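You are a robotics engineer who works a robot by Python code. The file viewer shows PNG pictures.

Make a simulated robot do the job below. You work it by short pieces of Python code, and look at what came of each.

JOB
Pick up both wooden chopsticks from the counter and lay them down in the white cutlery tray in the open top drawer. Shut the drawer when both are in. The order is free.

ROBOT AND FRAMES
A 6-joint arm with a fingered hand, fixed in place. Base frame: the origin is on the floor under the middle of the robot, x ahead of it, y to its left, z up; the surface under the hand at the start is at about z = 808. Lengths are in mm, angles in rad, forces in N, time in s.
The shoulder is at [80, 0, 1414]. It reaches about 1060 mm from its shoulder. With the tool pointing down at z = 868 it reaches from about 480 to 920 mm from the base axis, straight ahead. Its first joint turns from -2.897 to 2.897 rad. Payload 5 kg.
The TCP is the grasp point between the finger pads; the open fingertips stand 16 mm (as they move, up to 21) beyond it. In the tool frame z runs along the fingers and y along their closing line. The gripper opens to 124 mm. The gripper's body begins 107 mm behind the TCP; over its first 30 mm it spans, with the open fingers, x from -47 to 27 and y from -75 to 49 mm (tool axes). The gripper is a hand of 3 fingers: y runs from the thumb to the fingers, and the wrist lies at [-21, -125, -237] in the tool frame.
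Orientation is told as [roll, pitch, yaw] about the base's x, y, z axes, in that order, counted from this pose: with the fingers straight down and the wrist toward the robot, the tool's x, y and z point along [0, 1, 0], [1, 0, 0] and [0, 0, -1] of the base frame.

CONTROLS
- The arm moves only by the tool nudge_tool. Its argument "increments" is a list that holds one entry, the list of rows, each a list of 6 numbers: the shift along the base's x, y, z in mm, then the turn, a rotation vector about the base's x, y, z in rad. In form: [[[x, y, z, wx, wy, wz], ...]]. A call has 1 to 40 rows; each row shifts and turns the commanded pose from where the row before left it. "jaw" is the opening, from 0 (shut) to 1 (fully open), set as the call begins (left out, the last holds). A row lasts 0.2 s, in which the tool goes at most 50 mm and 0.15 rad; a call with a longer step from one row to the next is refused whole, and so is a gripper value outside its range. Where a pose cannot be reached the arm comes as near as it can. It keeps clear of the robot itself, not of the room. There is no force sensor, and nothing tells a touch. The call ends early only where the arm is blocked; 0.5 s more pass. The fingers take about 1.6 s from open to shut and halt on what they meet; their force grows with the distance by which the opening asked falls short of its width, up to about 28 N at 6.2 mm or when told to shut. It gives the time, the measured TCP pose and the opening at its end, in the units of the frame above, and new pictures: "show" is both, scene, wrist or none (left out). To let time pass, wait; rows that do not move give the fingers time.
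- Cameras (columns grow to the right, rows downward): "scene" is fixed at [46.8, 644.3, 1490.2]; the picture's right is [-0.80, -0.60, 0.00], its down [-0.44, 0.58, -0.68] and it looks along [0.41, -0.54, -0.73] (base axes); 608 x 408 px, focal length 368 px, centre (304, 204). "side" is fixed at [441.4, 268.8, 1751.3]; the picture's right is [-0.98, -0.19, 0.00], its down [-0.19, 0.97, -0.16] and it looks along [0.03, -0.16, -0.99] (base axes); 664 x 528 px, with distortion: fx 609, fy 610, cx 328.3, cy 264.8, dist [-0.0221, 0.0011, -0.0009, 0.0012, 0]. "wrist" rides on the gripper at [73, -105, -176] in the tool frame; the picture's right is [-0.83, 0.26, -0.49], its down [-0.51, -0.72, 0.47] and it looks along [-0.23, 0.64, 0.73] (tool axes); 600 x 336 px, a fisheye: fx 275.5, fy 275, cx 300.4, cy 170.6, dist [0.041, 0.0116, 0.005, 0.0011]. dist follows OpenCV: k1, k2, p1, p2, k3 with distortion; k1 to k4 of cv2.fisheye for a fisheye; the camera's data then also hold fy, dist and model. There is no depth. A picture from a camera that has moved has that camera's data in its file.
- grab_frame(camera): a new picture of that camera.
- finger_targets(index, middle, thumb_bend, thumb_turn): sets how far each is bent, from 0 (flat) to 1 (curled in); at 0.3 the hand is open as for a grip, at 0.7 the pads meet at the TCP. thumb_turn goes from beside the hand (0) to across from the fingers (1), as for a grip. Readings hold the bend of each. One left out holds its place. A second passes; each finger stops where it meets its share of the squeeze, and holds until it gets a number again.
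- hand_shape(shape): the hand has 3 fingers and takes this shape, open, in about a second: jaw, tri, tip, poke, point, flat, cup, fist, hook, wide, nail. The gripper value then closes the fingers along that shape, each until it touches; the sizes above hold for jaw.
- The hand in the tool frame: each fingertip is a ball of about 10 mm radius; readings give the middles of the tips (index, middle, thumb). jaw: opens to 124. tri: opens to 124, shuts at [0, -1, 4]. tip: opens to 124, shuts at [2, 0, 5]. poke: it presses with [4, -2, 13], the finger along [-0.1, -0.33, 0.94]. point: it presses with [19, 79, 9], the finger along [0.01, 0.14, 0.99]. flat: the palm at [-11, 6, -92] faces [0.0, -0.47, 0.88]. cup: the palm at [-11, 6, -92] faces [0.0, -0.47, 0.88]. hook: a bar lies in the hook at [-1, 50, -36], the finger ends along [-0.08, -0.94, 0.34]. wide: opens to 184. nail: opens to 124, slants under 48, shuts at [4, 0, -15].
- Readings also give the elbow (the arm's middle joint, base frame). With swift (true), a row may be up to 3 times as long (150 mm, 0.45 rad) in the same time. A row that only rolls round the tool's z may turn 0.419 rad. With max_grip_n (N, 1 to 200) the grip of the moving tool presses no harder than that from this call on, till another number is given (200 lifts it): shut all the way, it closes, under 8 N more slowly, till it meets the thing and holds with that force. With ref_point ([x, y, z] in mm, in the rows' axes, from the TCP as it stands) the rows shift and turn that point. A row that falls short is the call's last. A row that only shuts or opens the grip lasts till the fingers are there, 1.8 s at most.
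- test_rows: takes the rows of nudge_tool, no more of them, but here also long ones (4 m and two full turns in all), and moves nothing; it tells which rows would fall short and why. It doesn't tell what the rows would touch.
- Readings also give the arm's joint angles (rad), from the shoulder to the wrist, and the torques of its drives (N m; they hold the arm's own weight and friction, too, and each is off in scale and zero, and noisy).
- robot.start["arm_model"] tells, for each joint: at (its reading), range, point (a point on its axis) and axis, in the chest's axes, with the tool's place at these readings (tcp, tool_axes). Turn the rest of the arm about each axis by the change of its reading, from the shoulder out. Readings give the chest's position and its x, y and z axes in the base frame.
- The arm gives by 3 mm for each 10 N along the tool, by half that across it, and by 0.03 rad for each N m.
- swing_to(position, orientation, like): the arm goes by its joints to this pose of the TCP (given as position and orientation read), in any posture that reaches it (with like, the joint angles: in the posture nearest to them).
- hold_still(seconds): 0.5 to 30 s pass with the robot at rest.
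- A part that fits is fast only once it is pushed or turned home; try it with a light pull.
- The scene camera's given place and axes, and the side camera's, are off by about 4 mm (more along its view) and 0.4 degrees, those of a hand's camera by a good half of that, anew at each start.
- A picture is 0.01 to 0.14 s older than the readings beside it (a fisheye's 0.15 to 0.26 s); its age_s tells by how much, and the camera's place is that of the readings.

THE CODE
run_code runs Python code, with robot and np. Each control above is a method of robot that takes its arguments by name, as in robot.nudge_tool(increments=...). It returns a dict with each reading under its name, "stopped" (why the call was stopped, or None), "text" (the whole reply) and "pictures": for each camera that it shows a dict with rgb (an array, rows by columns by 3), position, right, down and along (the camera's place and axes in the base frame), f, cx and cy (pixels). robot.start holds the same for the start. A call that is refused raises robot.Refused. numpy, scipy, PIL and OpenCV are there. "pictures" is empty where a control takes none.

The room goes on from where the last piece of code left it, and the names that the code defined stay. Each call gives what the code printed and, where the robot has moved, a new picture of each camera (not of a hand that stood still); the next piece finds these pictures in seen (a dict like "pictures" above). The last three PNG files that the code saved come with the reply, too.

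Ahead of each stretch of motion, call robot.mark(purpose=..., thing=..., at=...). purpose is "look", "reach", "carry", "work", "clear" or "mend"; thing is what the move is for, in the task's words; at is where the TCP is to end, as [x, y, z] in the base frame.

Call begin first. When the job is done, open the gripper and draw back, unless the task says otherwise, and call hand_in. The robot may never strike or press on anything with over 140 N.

Request:
begin()

```text
The code runs in /workdir/runs/start0.
clock: 0.0
position: [573.3, -75.7, 1006.9]
orientation: [0.001, -0.001, 0.0]
grip_width: 123.8
shape: jaw
bend: [0.3, 0.3, 0.3, 0.97]
fingertips: [[9.1, 71.6, 3.0], [-16.0, 72.5, 4.6], [-0.4, -72.2, 2.0]]
joint angles: [0.26, 0.136, 0.0, 2.231, 0.157, -1.737, -0.183]
joint torques: [-0.01, 15.54, 0.23, 9.69, 0.51, 1.47, 0.07]
elbow: [172.4, -24.6, 1006.3]
chest position: [-0.4, 0.4, 1413.6]
chest axes: [[1.0, 0.0, 0.0], [0.0, 1.0, 0.0], [0.0, 0.0, 1.0]]
at 0 s; pictures: scene, wrist, side
```

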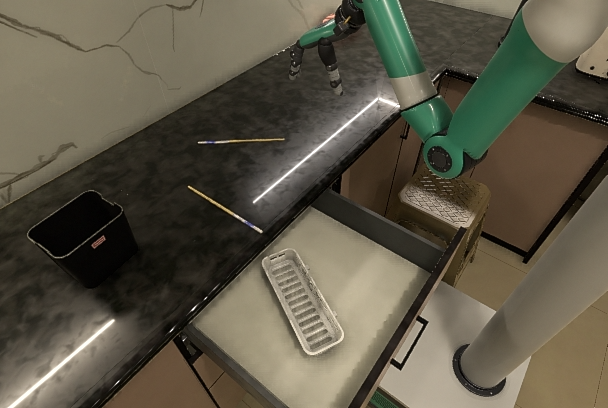

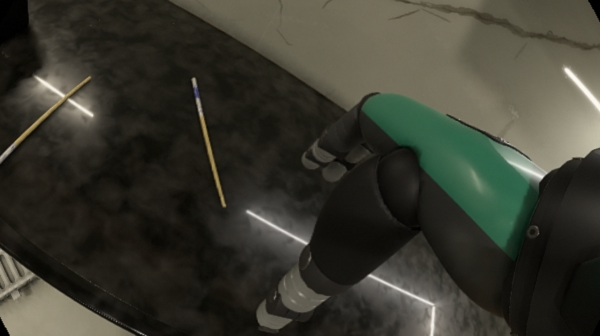

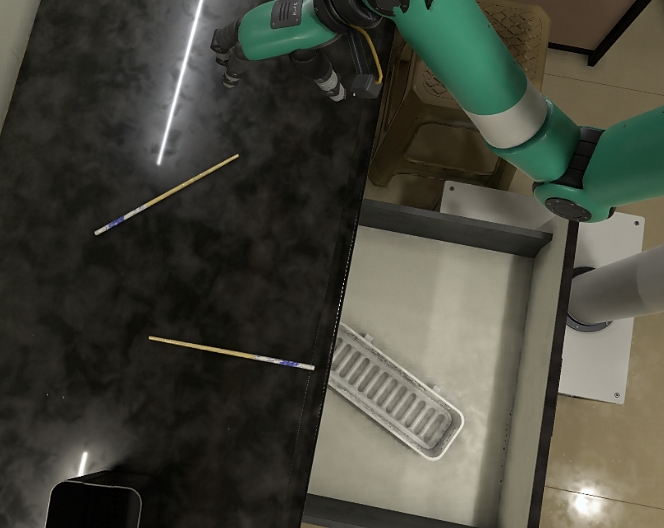

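```python
import numpy as np, cv2
from PIL import Image
s=robot.start
for k,v in s.items():
    if k!='pictures': print(k, v)
for c,p in s['pictures'].items():
    print(c,{k:(v if k!='rgb' else v.shape) for k,v in p.items()})
def up(img,name,box=None,sc=2):
    im=Image.fromarray(img)
    if box: im=im.crop(box)
    im=im.resize((int(im.width*sc),int(im.height*sc)),Image.LANCZOS)
    im.save(name)
up(s['pictures']['scene']['rgb'],'scene.png',sc=2.5)
up(s['pictures']['side']['rgb'],'side.png',sc=2.2)
up(s['pictures']['wrist']['rgb'],'wrist.png',sc=2.5)
```

```text
stopped None
text clock: 0.0
position: [573.3, -75.7, 1006.9]
orientation: [0.001, -0.001, 0.0]
grip_width: 123.8
shape: jaw
bend: [0.3, 0.3, 0.3, 0.97]
fingertips: [[9.1, 71.6, 3.0], [-16.0, 72.5, 4.6], [-0.4, -72.2, 2.0]]
joint angles: [0.26, 0.136, 0.0, 2.231, 0.157, -1.737, -0.183]
joint torques: [-0.01, 15.54, 0.23, 9.69, 0.51, 1.47, 0.07]
elbow: [172.4, -24.6, 1006.3]
chest position: [-0.4, 0.4, 1413.6]
chest axes: [[1.0, 0.0, 0.0], [0.0, 1.0, 0.0], [0.0, 0.0, 1.0]]
clock 0.0
position [573.3, -75.7, 1006.9]
orientation [0.001, -0.001, 0.0]
grip_width 123.8
shape jaw
bend [0.3, 0.3, 0.3, 0.97]
fingertips [[9.1, 71.6, 3.0], [-16.0, 72.5, 4.6], [-0.4, -72.2, 2.0]]
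joint angles [0.26, 0.136, 0.0, 2.231, 0.157, -1.737, -0.183]
joint torques [-0.01, 15.54, 0.23, 9.69, 0.51, 1.47, 0.07]
elbow [172.4, -24.6, 1006.3]
chest position [-0.4, 0.4, 1413.6]
chest axes [[1.0, 0.0, 0.0], [0.0, 1.0, 0.0], [0.0, 0.0, 1.0]]
arm_model {'at': [0.25953, 0.13666, 0.0, 2.23088, 0.15725, -1.73625, -0.18291], 'range': [[-2.86234, 2.86234], [-1.15192, 2.16421], [0.0, 0.0], [0.03491, 2.56563], [-2.86234, 2.86234], [-2.00713, 0.95993], [-3.00197, 3.00197]], 'point': [[80.0, 0.0, 106.9], [80.0, 0.0, 0.2], [96.4, -4.3, -123.1], [172.6, -24.6, -405.5], [279.5, -53.0, -349.0], [448.6, -97.9, -170.0], [490.7, -97.9, -225.9]], 'axis': [[0.0, 0.0, -1.0], [-0.2567, -0.9665, 0.0], [0.0, 0.0, 0.0], [-0.2567, -0.9665, 0.0], [0.6755, -0.1794, 0.7152], [-0.1453, -0.9833, -0.1094], [0.6017, -0.0001, -0.7987]], 'slides': [False, False, False, False, False, False, False], 'tcp': [573.4, -76.6, -407.5], 'tool_axes': [[0.0001, 1.0, 0.0], [1.0, -0.0001, -0.0001], [-0.0001, 0.0, -1.0]]}
scene {'position': array([  46.8,  644.3, 1490.2]), 'right': array([-0.7971, -0.6039,  0.    ]), 'down': array([-0.4413,  0.5825, -0.6827]), 'along': array([ 0.4122, -0.5441, -0.7307]), 'f': 367.8, 'cx': 304.0, 'cy': 204.0, 'age_s': 0.1, 'rgb': (408, 608, 3)}
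wrist {'position': array([ 468.2,   -3.9, 1181.6]), 'right': array([ 0.2607, -0.8301,  0.493 ]), 'down': array([-0.7209, -0.507 , -0.4726]), 'along': array([ 0.6423, -0.2321, -0.7305]), 'f': 275.5, 'cx': 300.4, 'cy': 170.6, 'fy': 275.0, 'dist': array([0.041 , 0.0116, 0.005 , 0.0011]), 'model': 'fisheye', 'age_s': 0.207, 'rgb': (336, 600, 3)}
side {'position': array([ 441.4,  268.8, 1751.3]), 'right': array([-0.9815, -0.1913,  0.    ]), 'down': array([-0.1887,  0.9683, -0.1635]), 'along': array([ 0.0313, -0.1605, -0.9865]), 'f': 609.0, 'cx': 328.3, 'cy': 264.8, 'fy': 610.0, 'dist': array([-0.0221,  0.0011, -0.0009,  0.0012,  0.    ]), 'model': 'radial', 'age_s': 0.089, 'rgb': (528, 664, 3)}
at 0 s; pictures: scene.png, side.png, wrist.png
```

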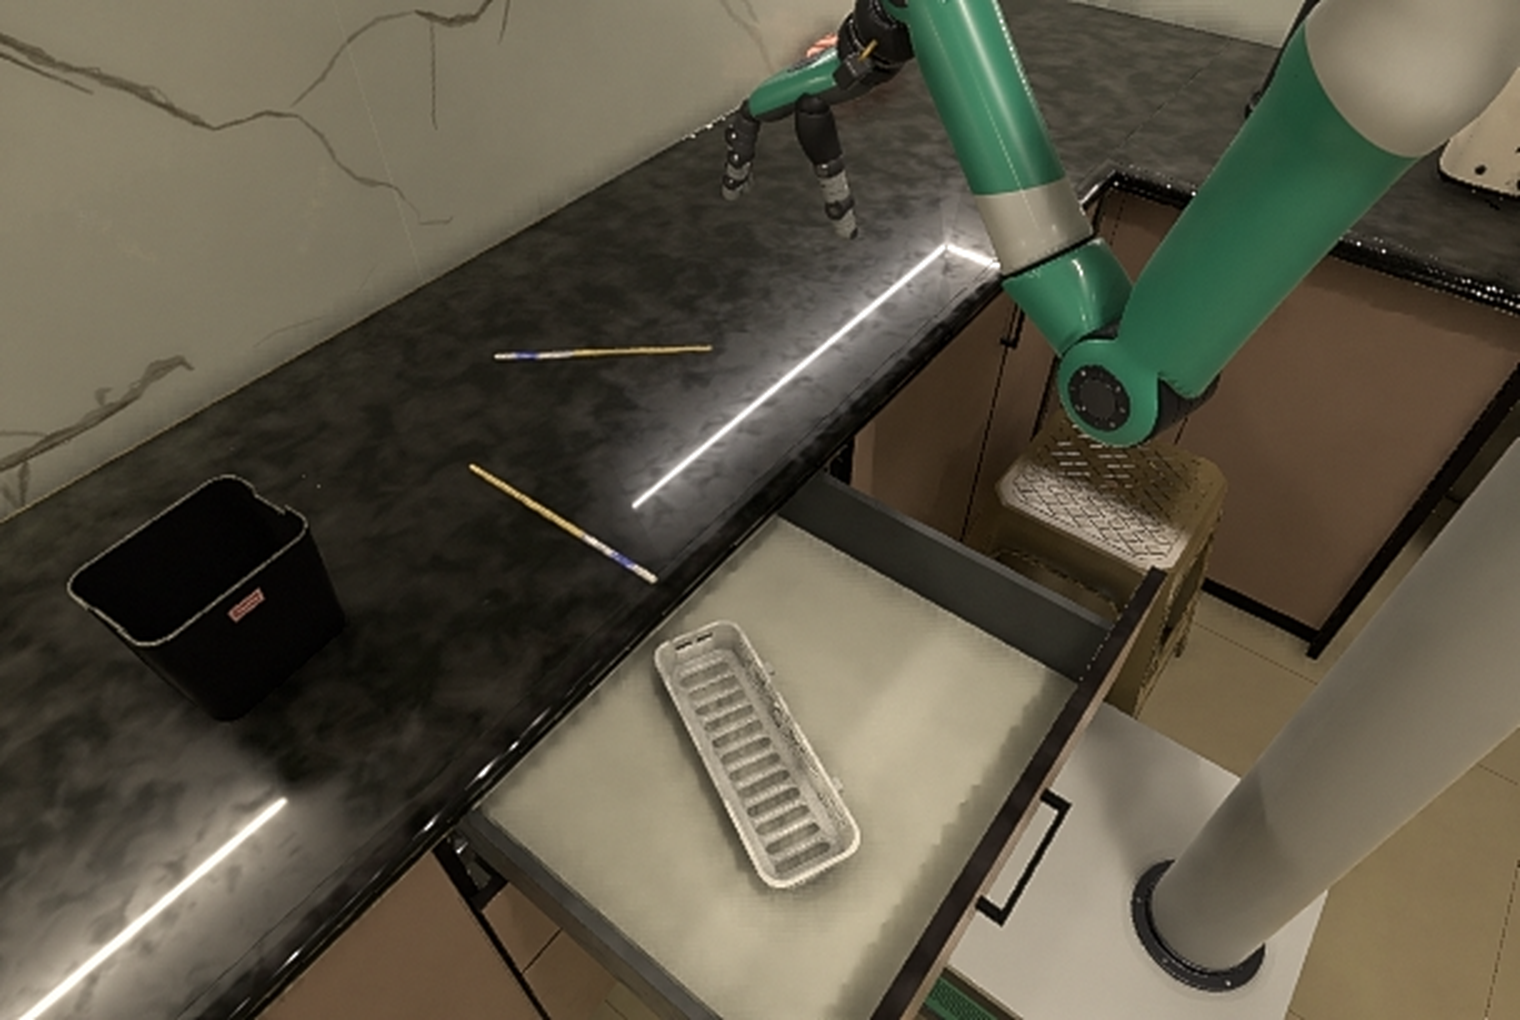

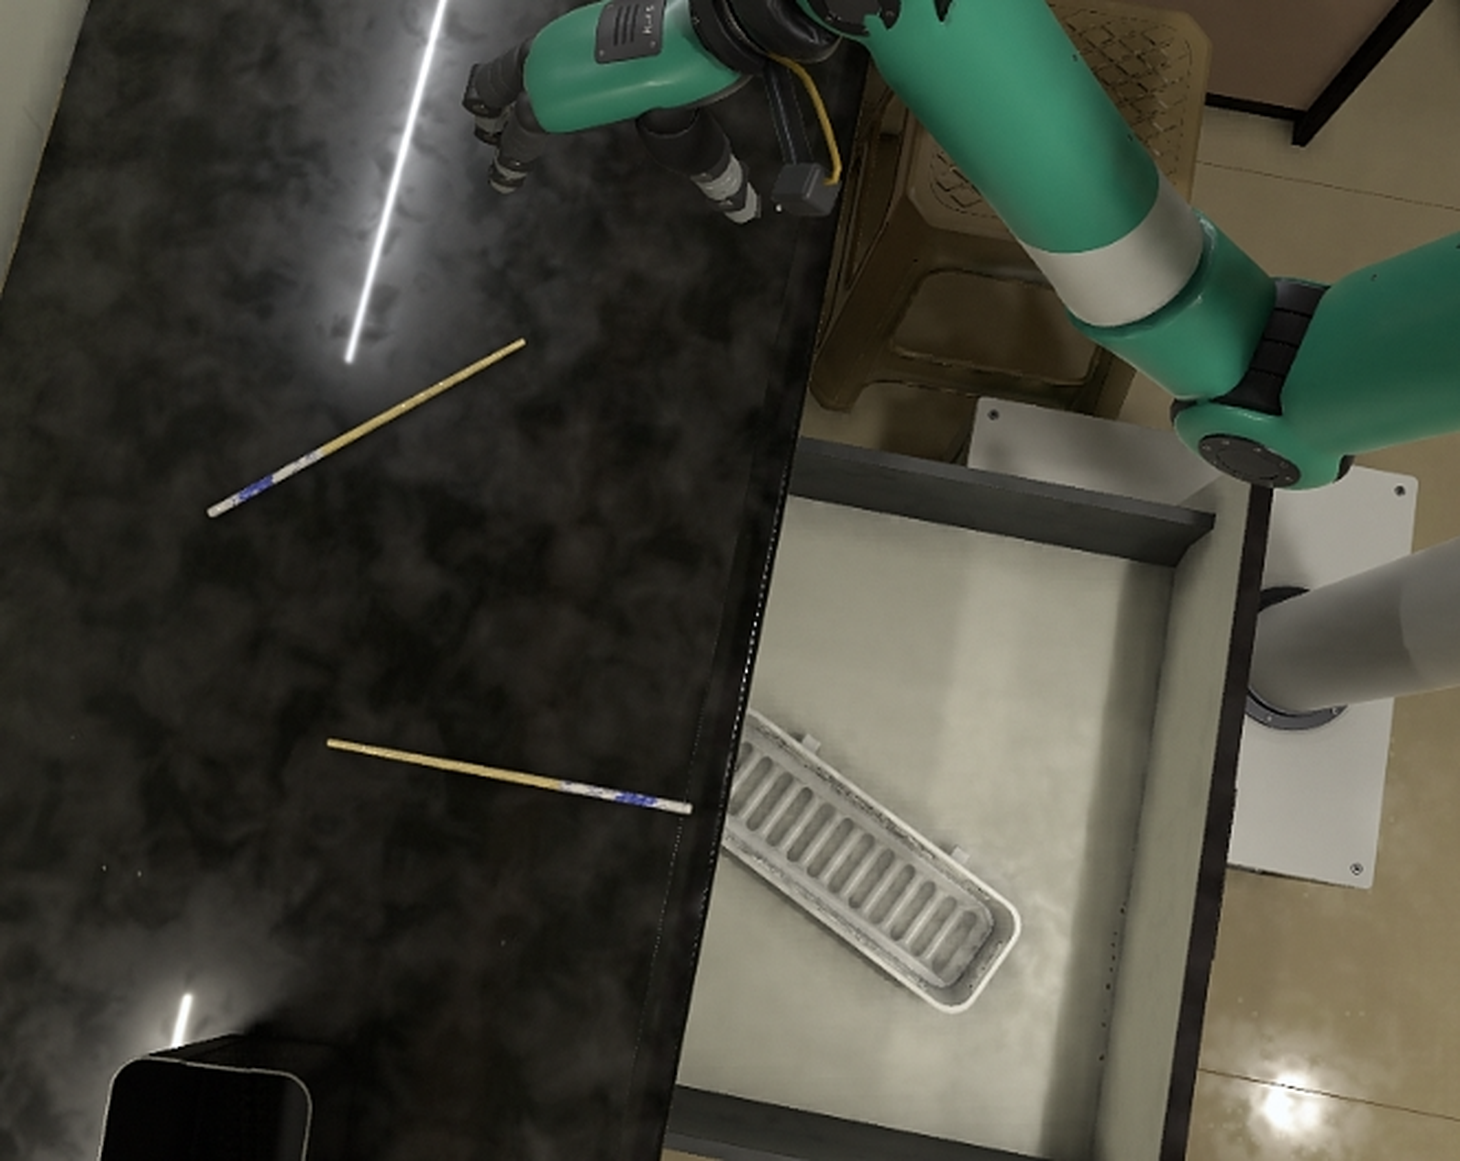

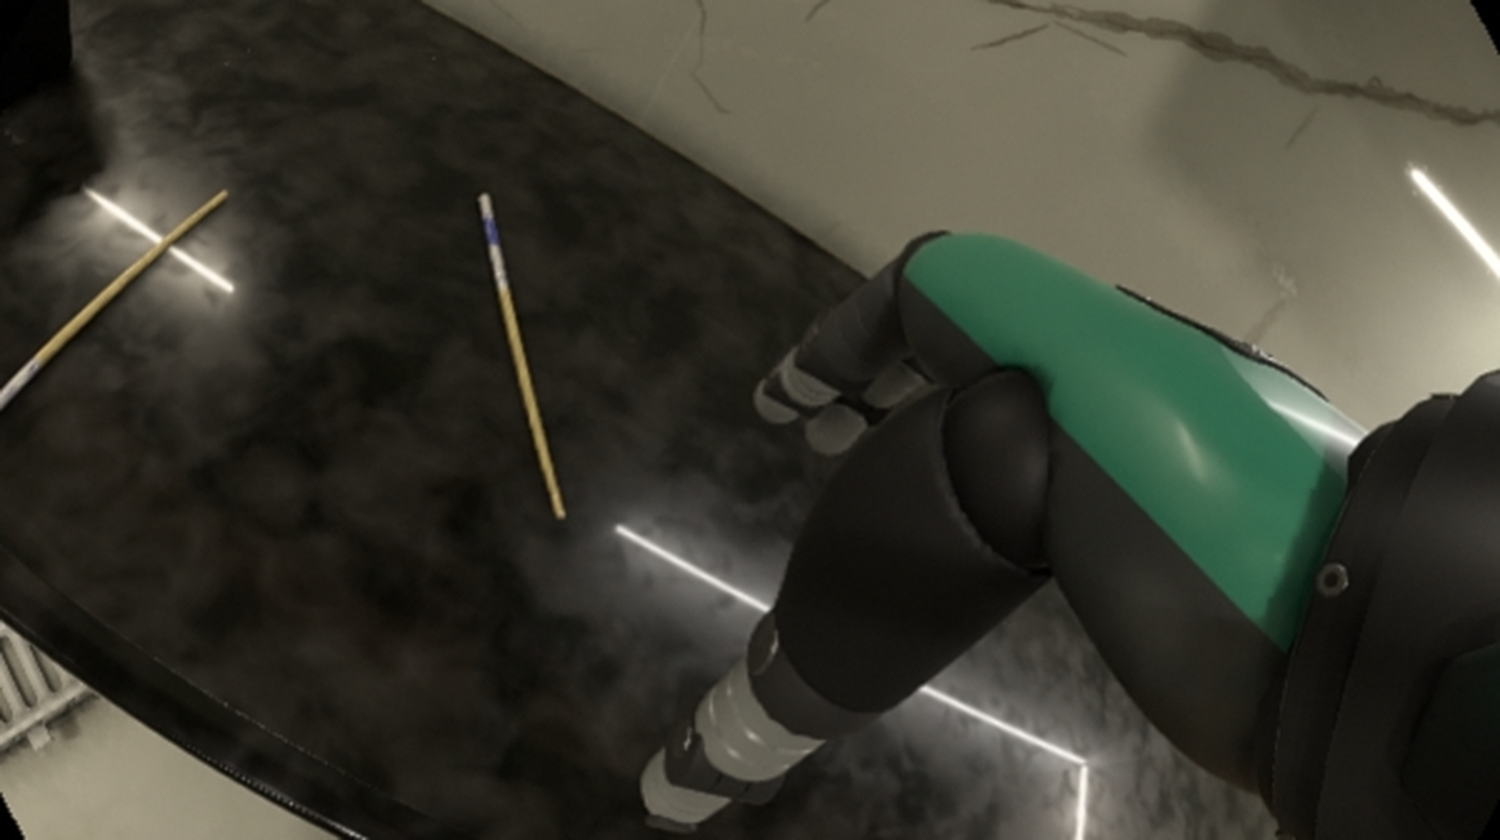

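```python
from scipy.spatial.transform import Rotation as Rot
def camR(p): return np.array([p['right'],p['down'],p['along']],float)
def Kof(p): return np.array([[p['f'],0,p['cx']],[0,p.get('fy',p['f']),p['cy']],[0,0,1.]])
def ray(p,uv):
    uv=np.array(uv,float).reshape(-1,1,2); K=Kof(p); m=p.get('model')
    if m=='fisheye': n=cv2.fisheye.undistortPoints(uv,K,np.array(p['dist'],float)).reshape(-1,2)
    elif m: n=cv2.undistortPoints(uv,K,np.array(p['dist'],float)).reshape(-1,2)
    else: n=(uv.reshape(-1,2)-[p['cx'],p['cy']])/p['f']
    d=np.c_[n,np.ones(len(n))]@camR(p)
    d/=np.linalg.norm(d,axis=1,keepdims=True)
    return d[0] if len(d)==1 else d
def proj(p,X):
    X=np.array(X,float).reshape(-1,3); c=(X-p['position'])@camR(p).T; K=Kof(p); m=p.get('model')
    if m=='fisheye': u=cv2.fisheye.projectPoints(c.reshape(-1,1,3),np.zeros(3),np.zeros(3),K,np.array(p['dist'],float))[0].reshape(-1,2)
    elif m: u=cv2.projectPoints(c,np.zeros(3),np.zeros(3),K,np.array(p['dist'],float))[0].reshape(-1,2)
    else: u=c[:,:2]/c[:,2:]*p['f']+[p['cx'],p['cy']]
    return u[0] if len(u)==1 else u
def onz(p,uv,z):
    d=ray(p,uv); o=np.array(p['position']); return o+d*(z-o[2])/d[2]
def tri(obs):
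    A=np.zeros((3,3));b=np.zeros(3)
    for p,uv in obs:
        d=ray(p,uv);M=np.eye(3)-np.outer(d,d);A+=M;b+=M@p['position']
    X=np.linalg.solve(A,b)
    return X,[np.round(proj(p,X)-uv,1) for p,uv in obs]
def zoom(p,box,name,sc=6,pts=None,grid=10,gam=1.0):
    img=p['rgb'] if isinstance(p,dict) else p
    x0,y0,x1,y1=box
    a=img[y0:y1,x0:x1]
    if gam!=1: a=(255*(a/255.)**gam).astype(np.uint8)
    a=cv2.resize(a,None,fx=sc,fy=sc,interpolation=cv2.INTER_CUBIC)
    if grid:
        for x in range((x0//grid+1)*grid,x1,grid):
            X=int((x-x0+.5)*sc); cv2.line(a,(X,0),(X,8),(255,255,0),1); cv2.putText(a,str(x),(X-12,20),0,0.38,(255,255,0),1)
        for y in range((y0//grid+1)*grid,y1,grid):
            Y=int((y-y0+.5)*sc); cv2.line(a,(0,Y),(8,Y),(255,255,0),1); cv2.putText(a,str(y),(10,Y+4),0,0.38,(255,255,0),1)
    if pts is not None:
        for u in np.array(pts).reshape(-1,2):
            cv2.circle(a,(int((u[0]-x0+.5)*sc),int((u[1]-y0+.5)*sc)),3,(255,0,0),-1)
    Image.fromarray(a).save(name)
P0=s['pictures']
sc,sd,wr=P0['scene'],P0['side'],P0['wrist']
# rough
f=lambda u,k:(np.array(u)+.5)/k-.5
A_thick=[(sc,f((495,357),2.5)),(sd,f((208,515),2.2)),(wr,f((484,195),2.5))]
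A_thin=[(sc,f((711,348),2.5)),(sd,f((524,342),2.2)),(wr,f((562,519),2.5))]
B_thin=[(sc,f((471,466),2.5)),(sd,f((328,743),2.2)),(wr,f((227,192),2.5))]
B_thick=[(sc,f((656,581),2.5)),(sd,f((691,809),2.2))]
for n,o in dict(A_thick=A_thick,A_thin=A_thin,B_thin=B_thin,B_thick=B_thick).items():
    print(n,tri(o)); print('  ',[np.round(onz(p,u,812),1) for p,u in o])
zoom(sc,(240,230,370,370),'a.png',sc=8)
zoom(sd,(310,305,480,475),'b.png',sc=7)
zoom(sc,(330,210,490,408),'c.png',sc=6,gam=0.7)
```

```text
A_thick (array([837.28642324, 136.91080063, 820.19887012]), [array([-2.8, -1.5]), array([ 2.7, -1.1]), array([-0.9,  2.5])])
   [array([834.8, 130.6, 812. ]), array([844.5, 138.3, 812. ]), array([852.9, 142.6, 812. ])]
A_thin (array([645.04022303, -32.01057412, 817.117666  ]), [array([-2.8, -0.9]), array([ 1.7, -0.9]), array([-0.4,  4.1])])
   [array([640. , -39.1, 812. ]), array([648.6, -31.7, 812. ]), array([653.8, -30.2, 812. ])]
B_thin (array([717.49253903, 276.81063707, 817.22985552]), [array([-2.9, -1.3]), array([ 1.4, -1.8]), array([-1.6,  3.1])])
   [array([712.7, 272.7, 812. ]), array([720.6, 279.9, 812. ]), array([728.2, 284.1, 812. ])]
B_thick (array([459.38532628, 272.05491208, 807.58842669]), [array([-2. ,  0.2]), array([ 2.6, -1.8])])
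   [array([453.4, 271.1, 812. ]), array([462.6, 275.5, 812. ])]
at 0 s; pictures: a.png, b.png, c.png
```

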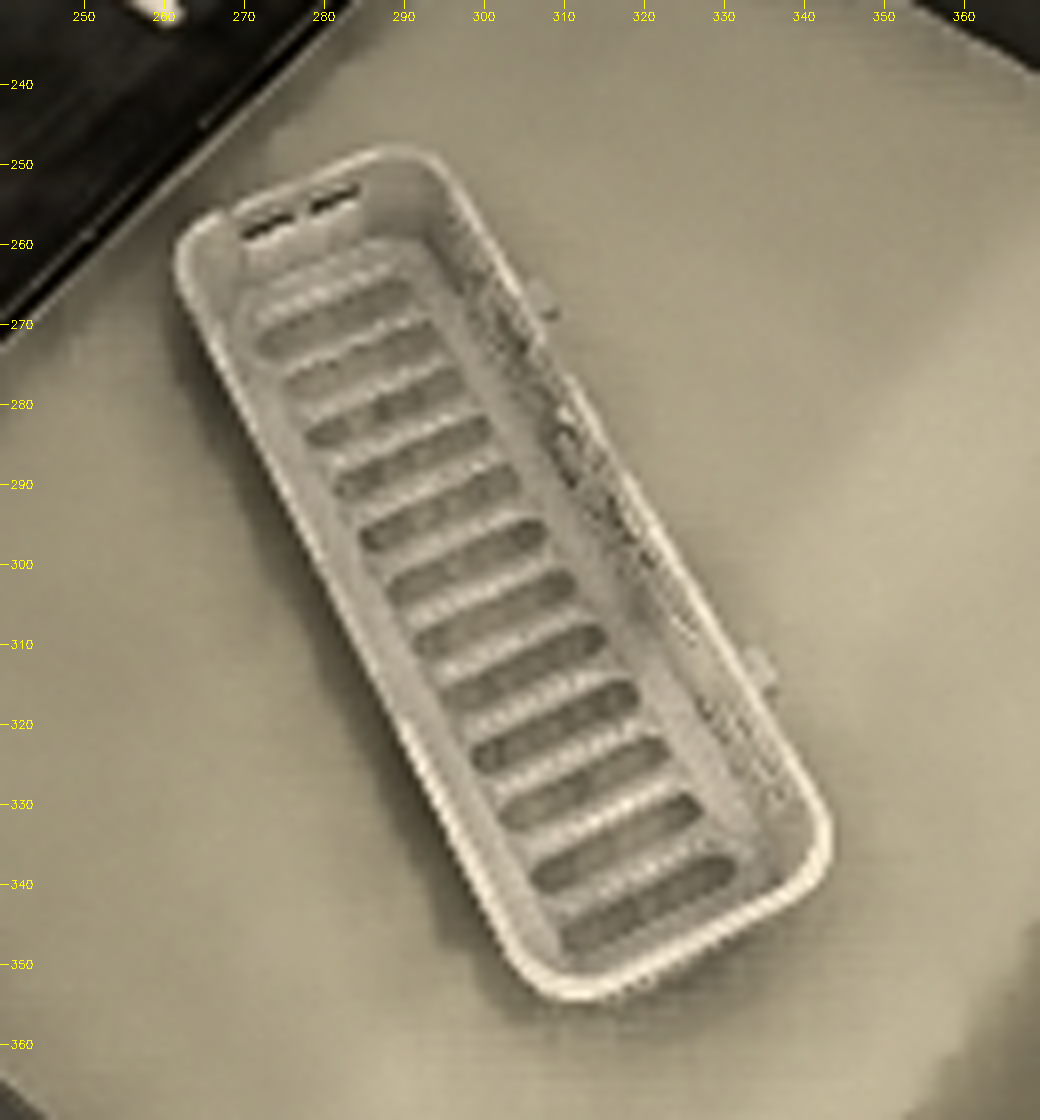

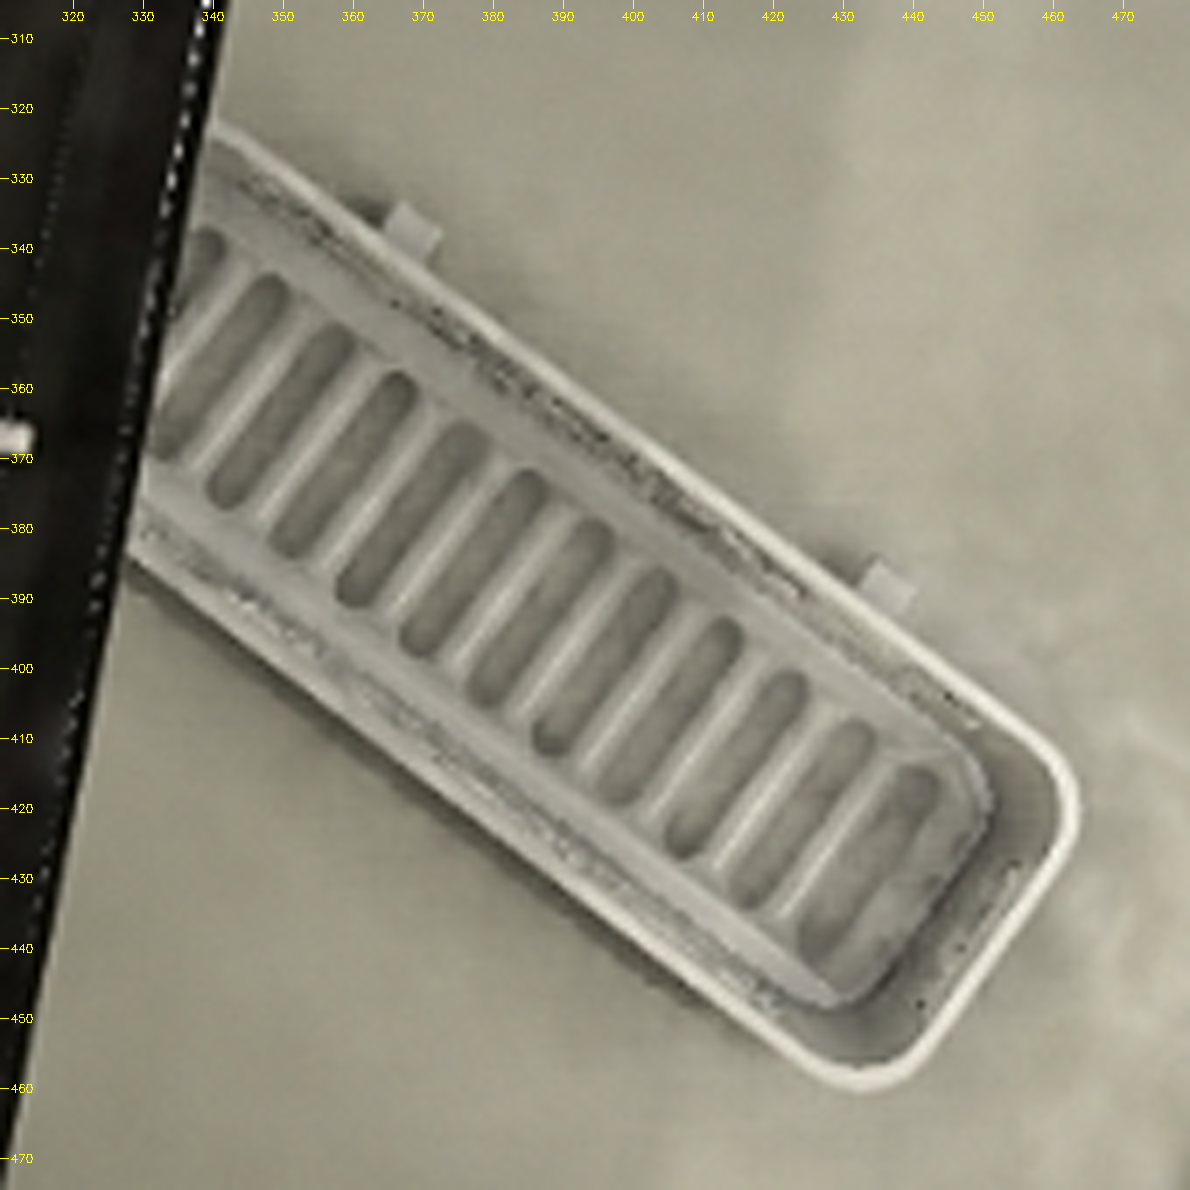

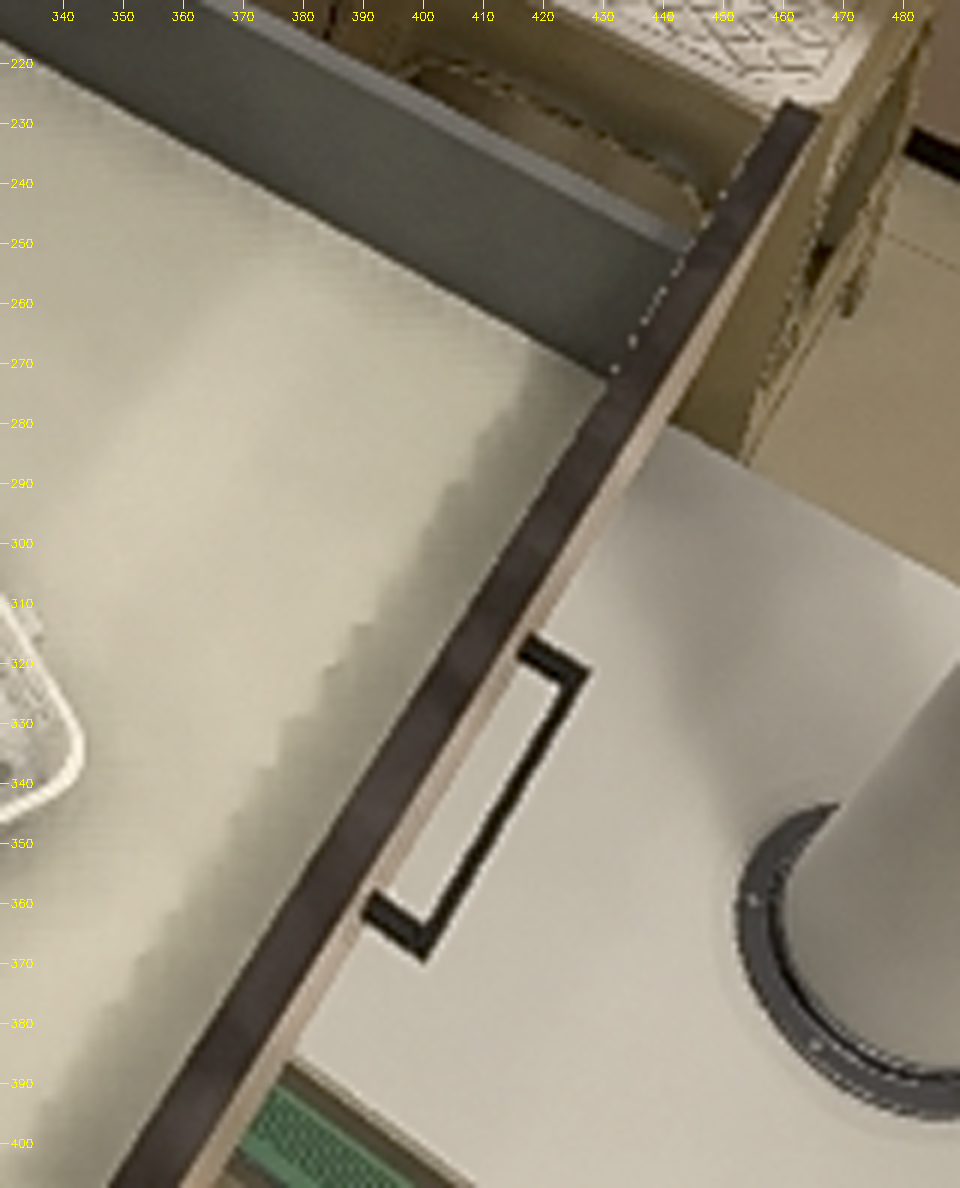

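```python
def tile(items,name,sc=12,r=14,cols=4,gam=0.8):
    ts=[]
    for p,uv in items:
        img=p['rgb']; x0=int(round(uv[0]))-r; y0=int(round(uv[1]))-r
        pad=cv2.copyMakeBorder(img,50,50,50,50,cv2.BORDER_CONSTANT)
        a=pad[y0+50:y0+50+2*r+1,x0+50:x0+50+2*r+1]
        a=(255*(a/255.)**gam).astype(np.uint8)
        a=cv2.resize(a,None,fx=sc,fy=sc,interpolation=cv2.INTER_CUBIC)
        cv2.drawMarker(a,(int((uv[0]-x0+.5)*sc),int((uv[1]-y0+.5)*sc)),(255,0,0),cv2.MARKER_CROSS,10,1)
        cv2.putText(a,'%.1f,%.1f'%tuple(uv),(4,14),0,0.5,(255,255,0),1)
        a[-1]=255;a[:,-1]=255
        ts.append(a)
    while len(ts)%cols: ts.append(np.zeros_like(ts[0]))
    Image.fromarray(np.vstack([np.hstack(ts[i:i+cols]) for i in range(0,len(ts),cols)])).save(name)
tile(A_thick+A_thin+B_thin+B_thick,'a.png',cols=3,r=10,sc=14)
zoom(sd,(420,160,664,420),'b.png',sc=5,gam=0.8)
zoom(sc,(270,0,400,120),'c.png',sc=9,gam=0.7)
```

```text
at 0 s; pictures: a.png, b.png, c.png
```

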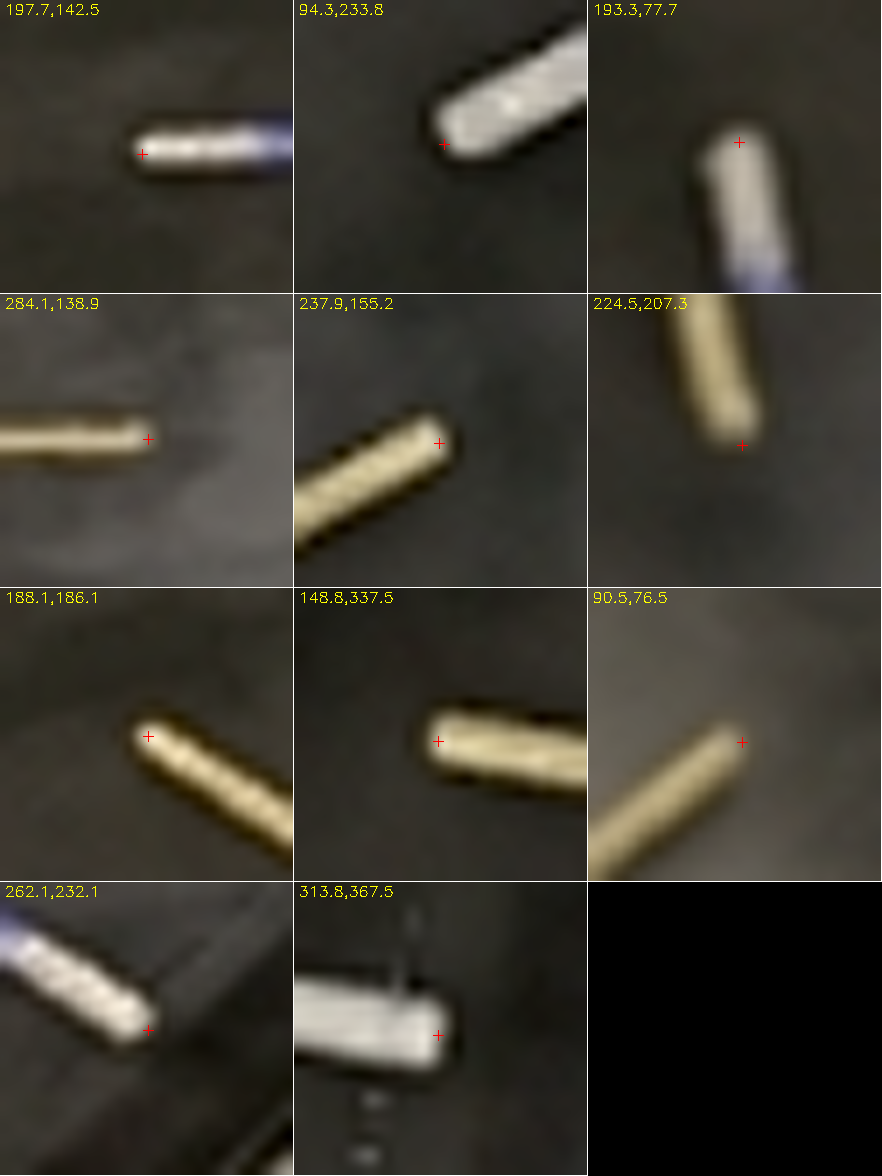

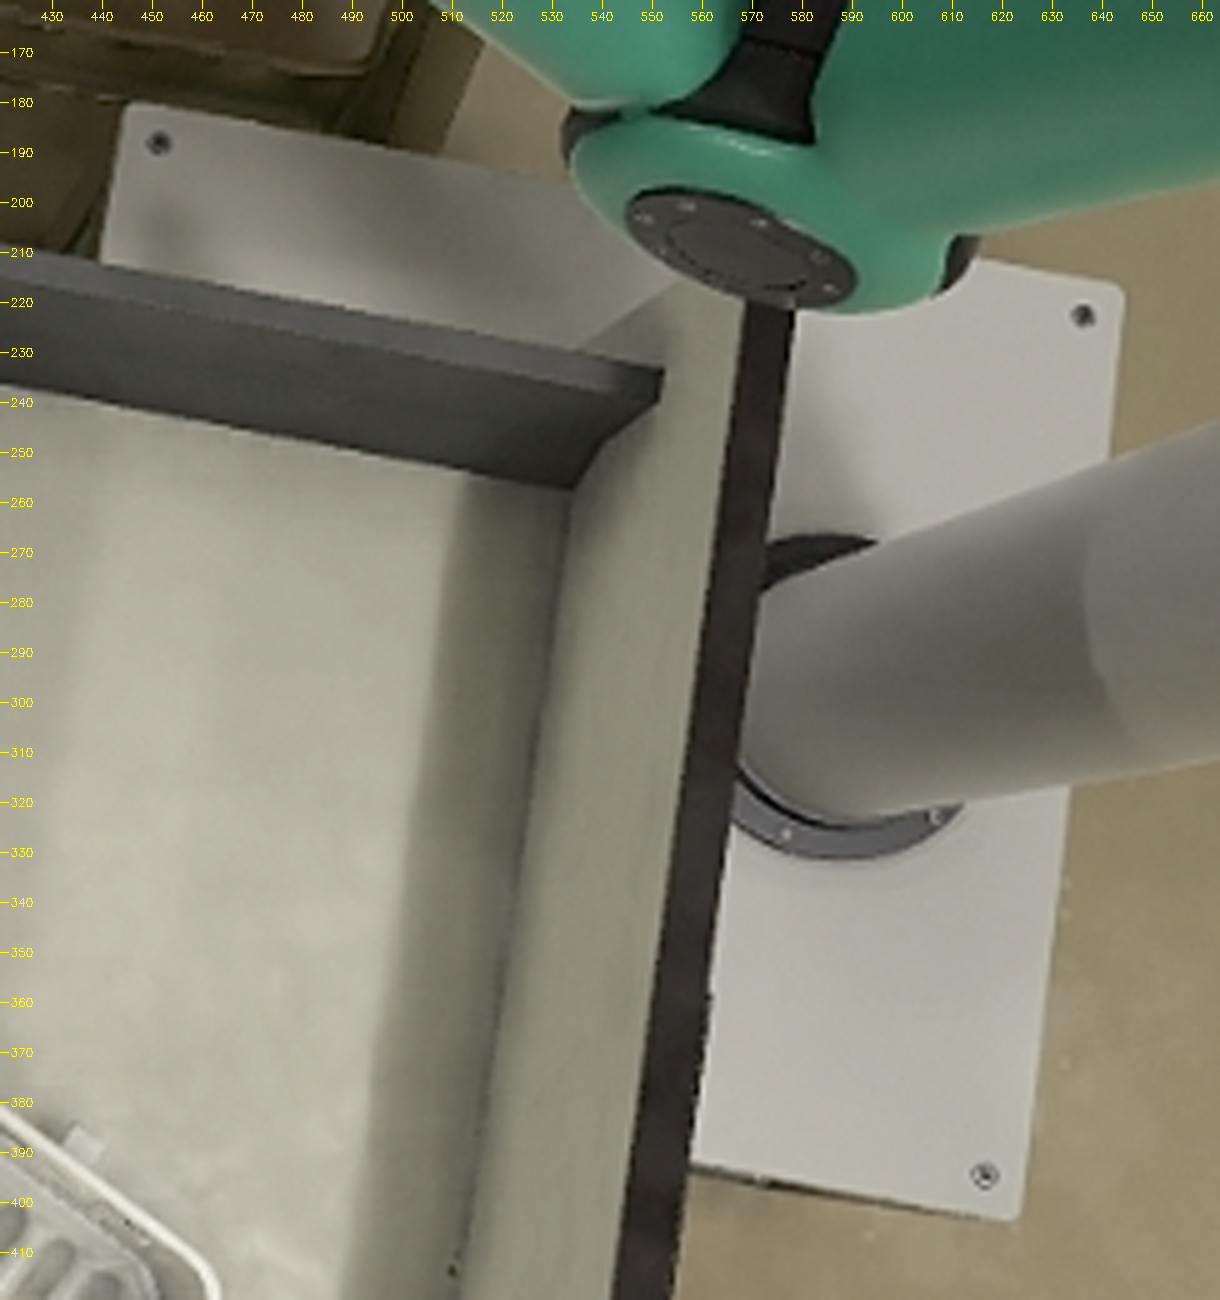

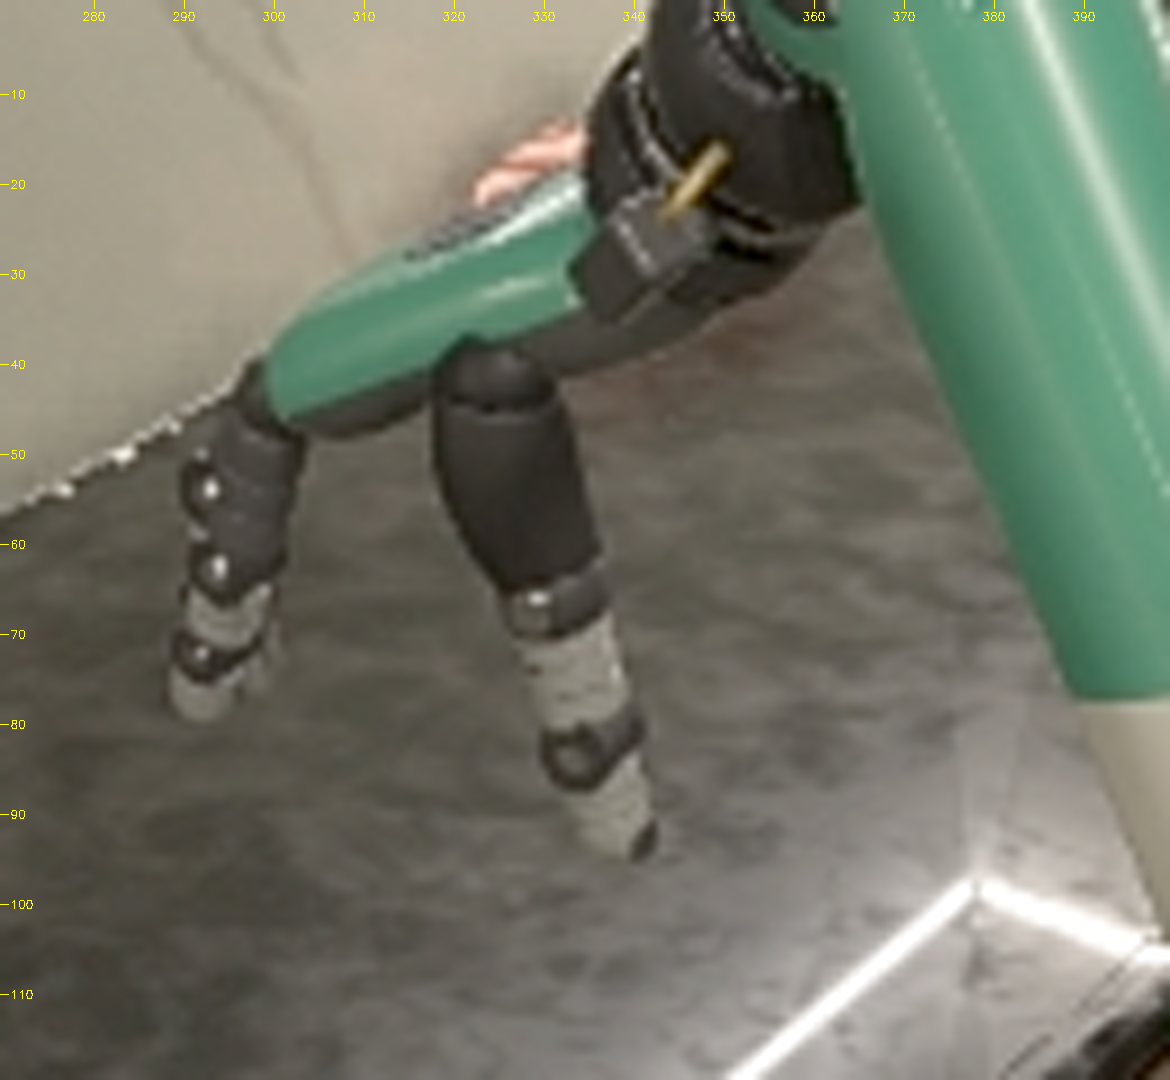

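```python
R0=np.array([[0,1,0],[1,0,0],[0,0,-1.]]).T   # columns: tool axes
def toolR(o): return Rot.from_euler('xyz',o).as_matrix()@R0
def t2b(r,X): return np.array(r['position'])+np.array(X,float)@toolR(r['orientation']).T
tips=t2b(s,s['fingertips']); print(tips)
for c in (sc,sd,wr): print(proj(c,tips))
zoom(sc,(275,55,355,105),'a.png',sc=14,gam=0.7,pts=proj(sc,tips))
zoom(sd,(200,20,390,115),'b.png',sc=7,gam=0.7,pts=proj(sd,tips))
zoom(wr,(230,110,400,336),'c.png',sc=5,gam=0.6,pts=proj(wr,tips))
```

```text
[[ 644.9029551   -66.59700455 1003.98070298]
 [ 645.80457975  -91.695392   1002.3565046 ]
 [ 501.1020365   -76.0979998  1004.82740201]]
[[286.35173016  75.23938651]
 [291.90932408  72.09478524]
 [332.72010266  90.27956901]]
[[225.10703795  80.85726827]
 [228.83635798  63.85913074]
 [334.01527319  93.42031782]]
[[311.65674049 158.18094504]
 [332.26198811 171.82578269]
 [272.2549817  315.93673495]]
at 0 s; pictures: a.png, b.png, c.png
```

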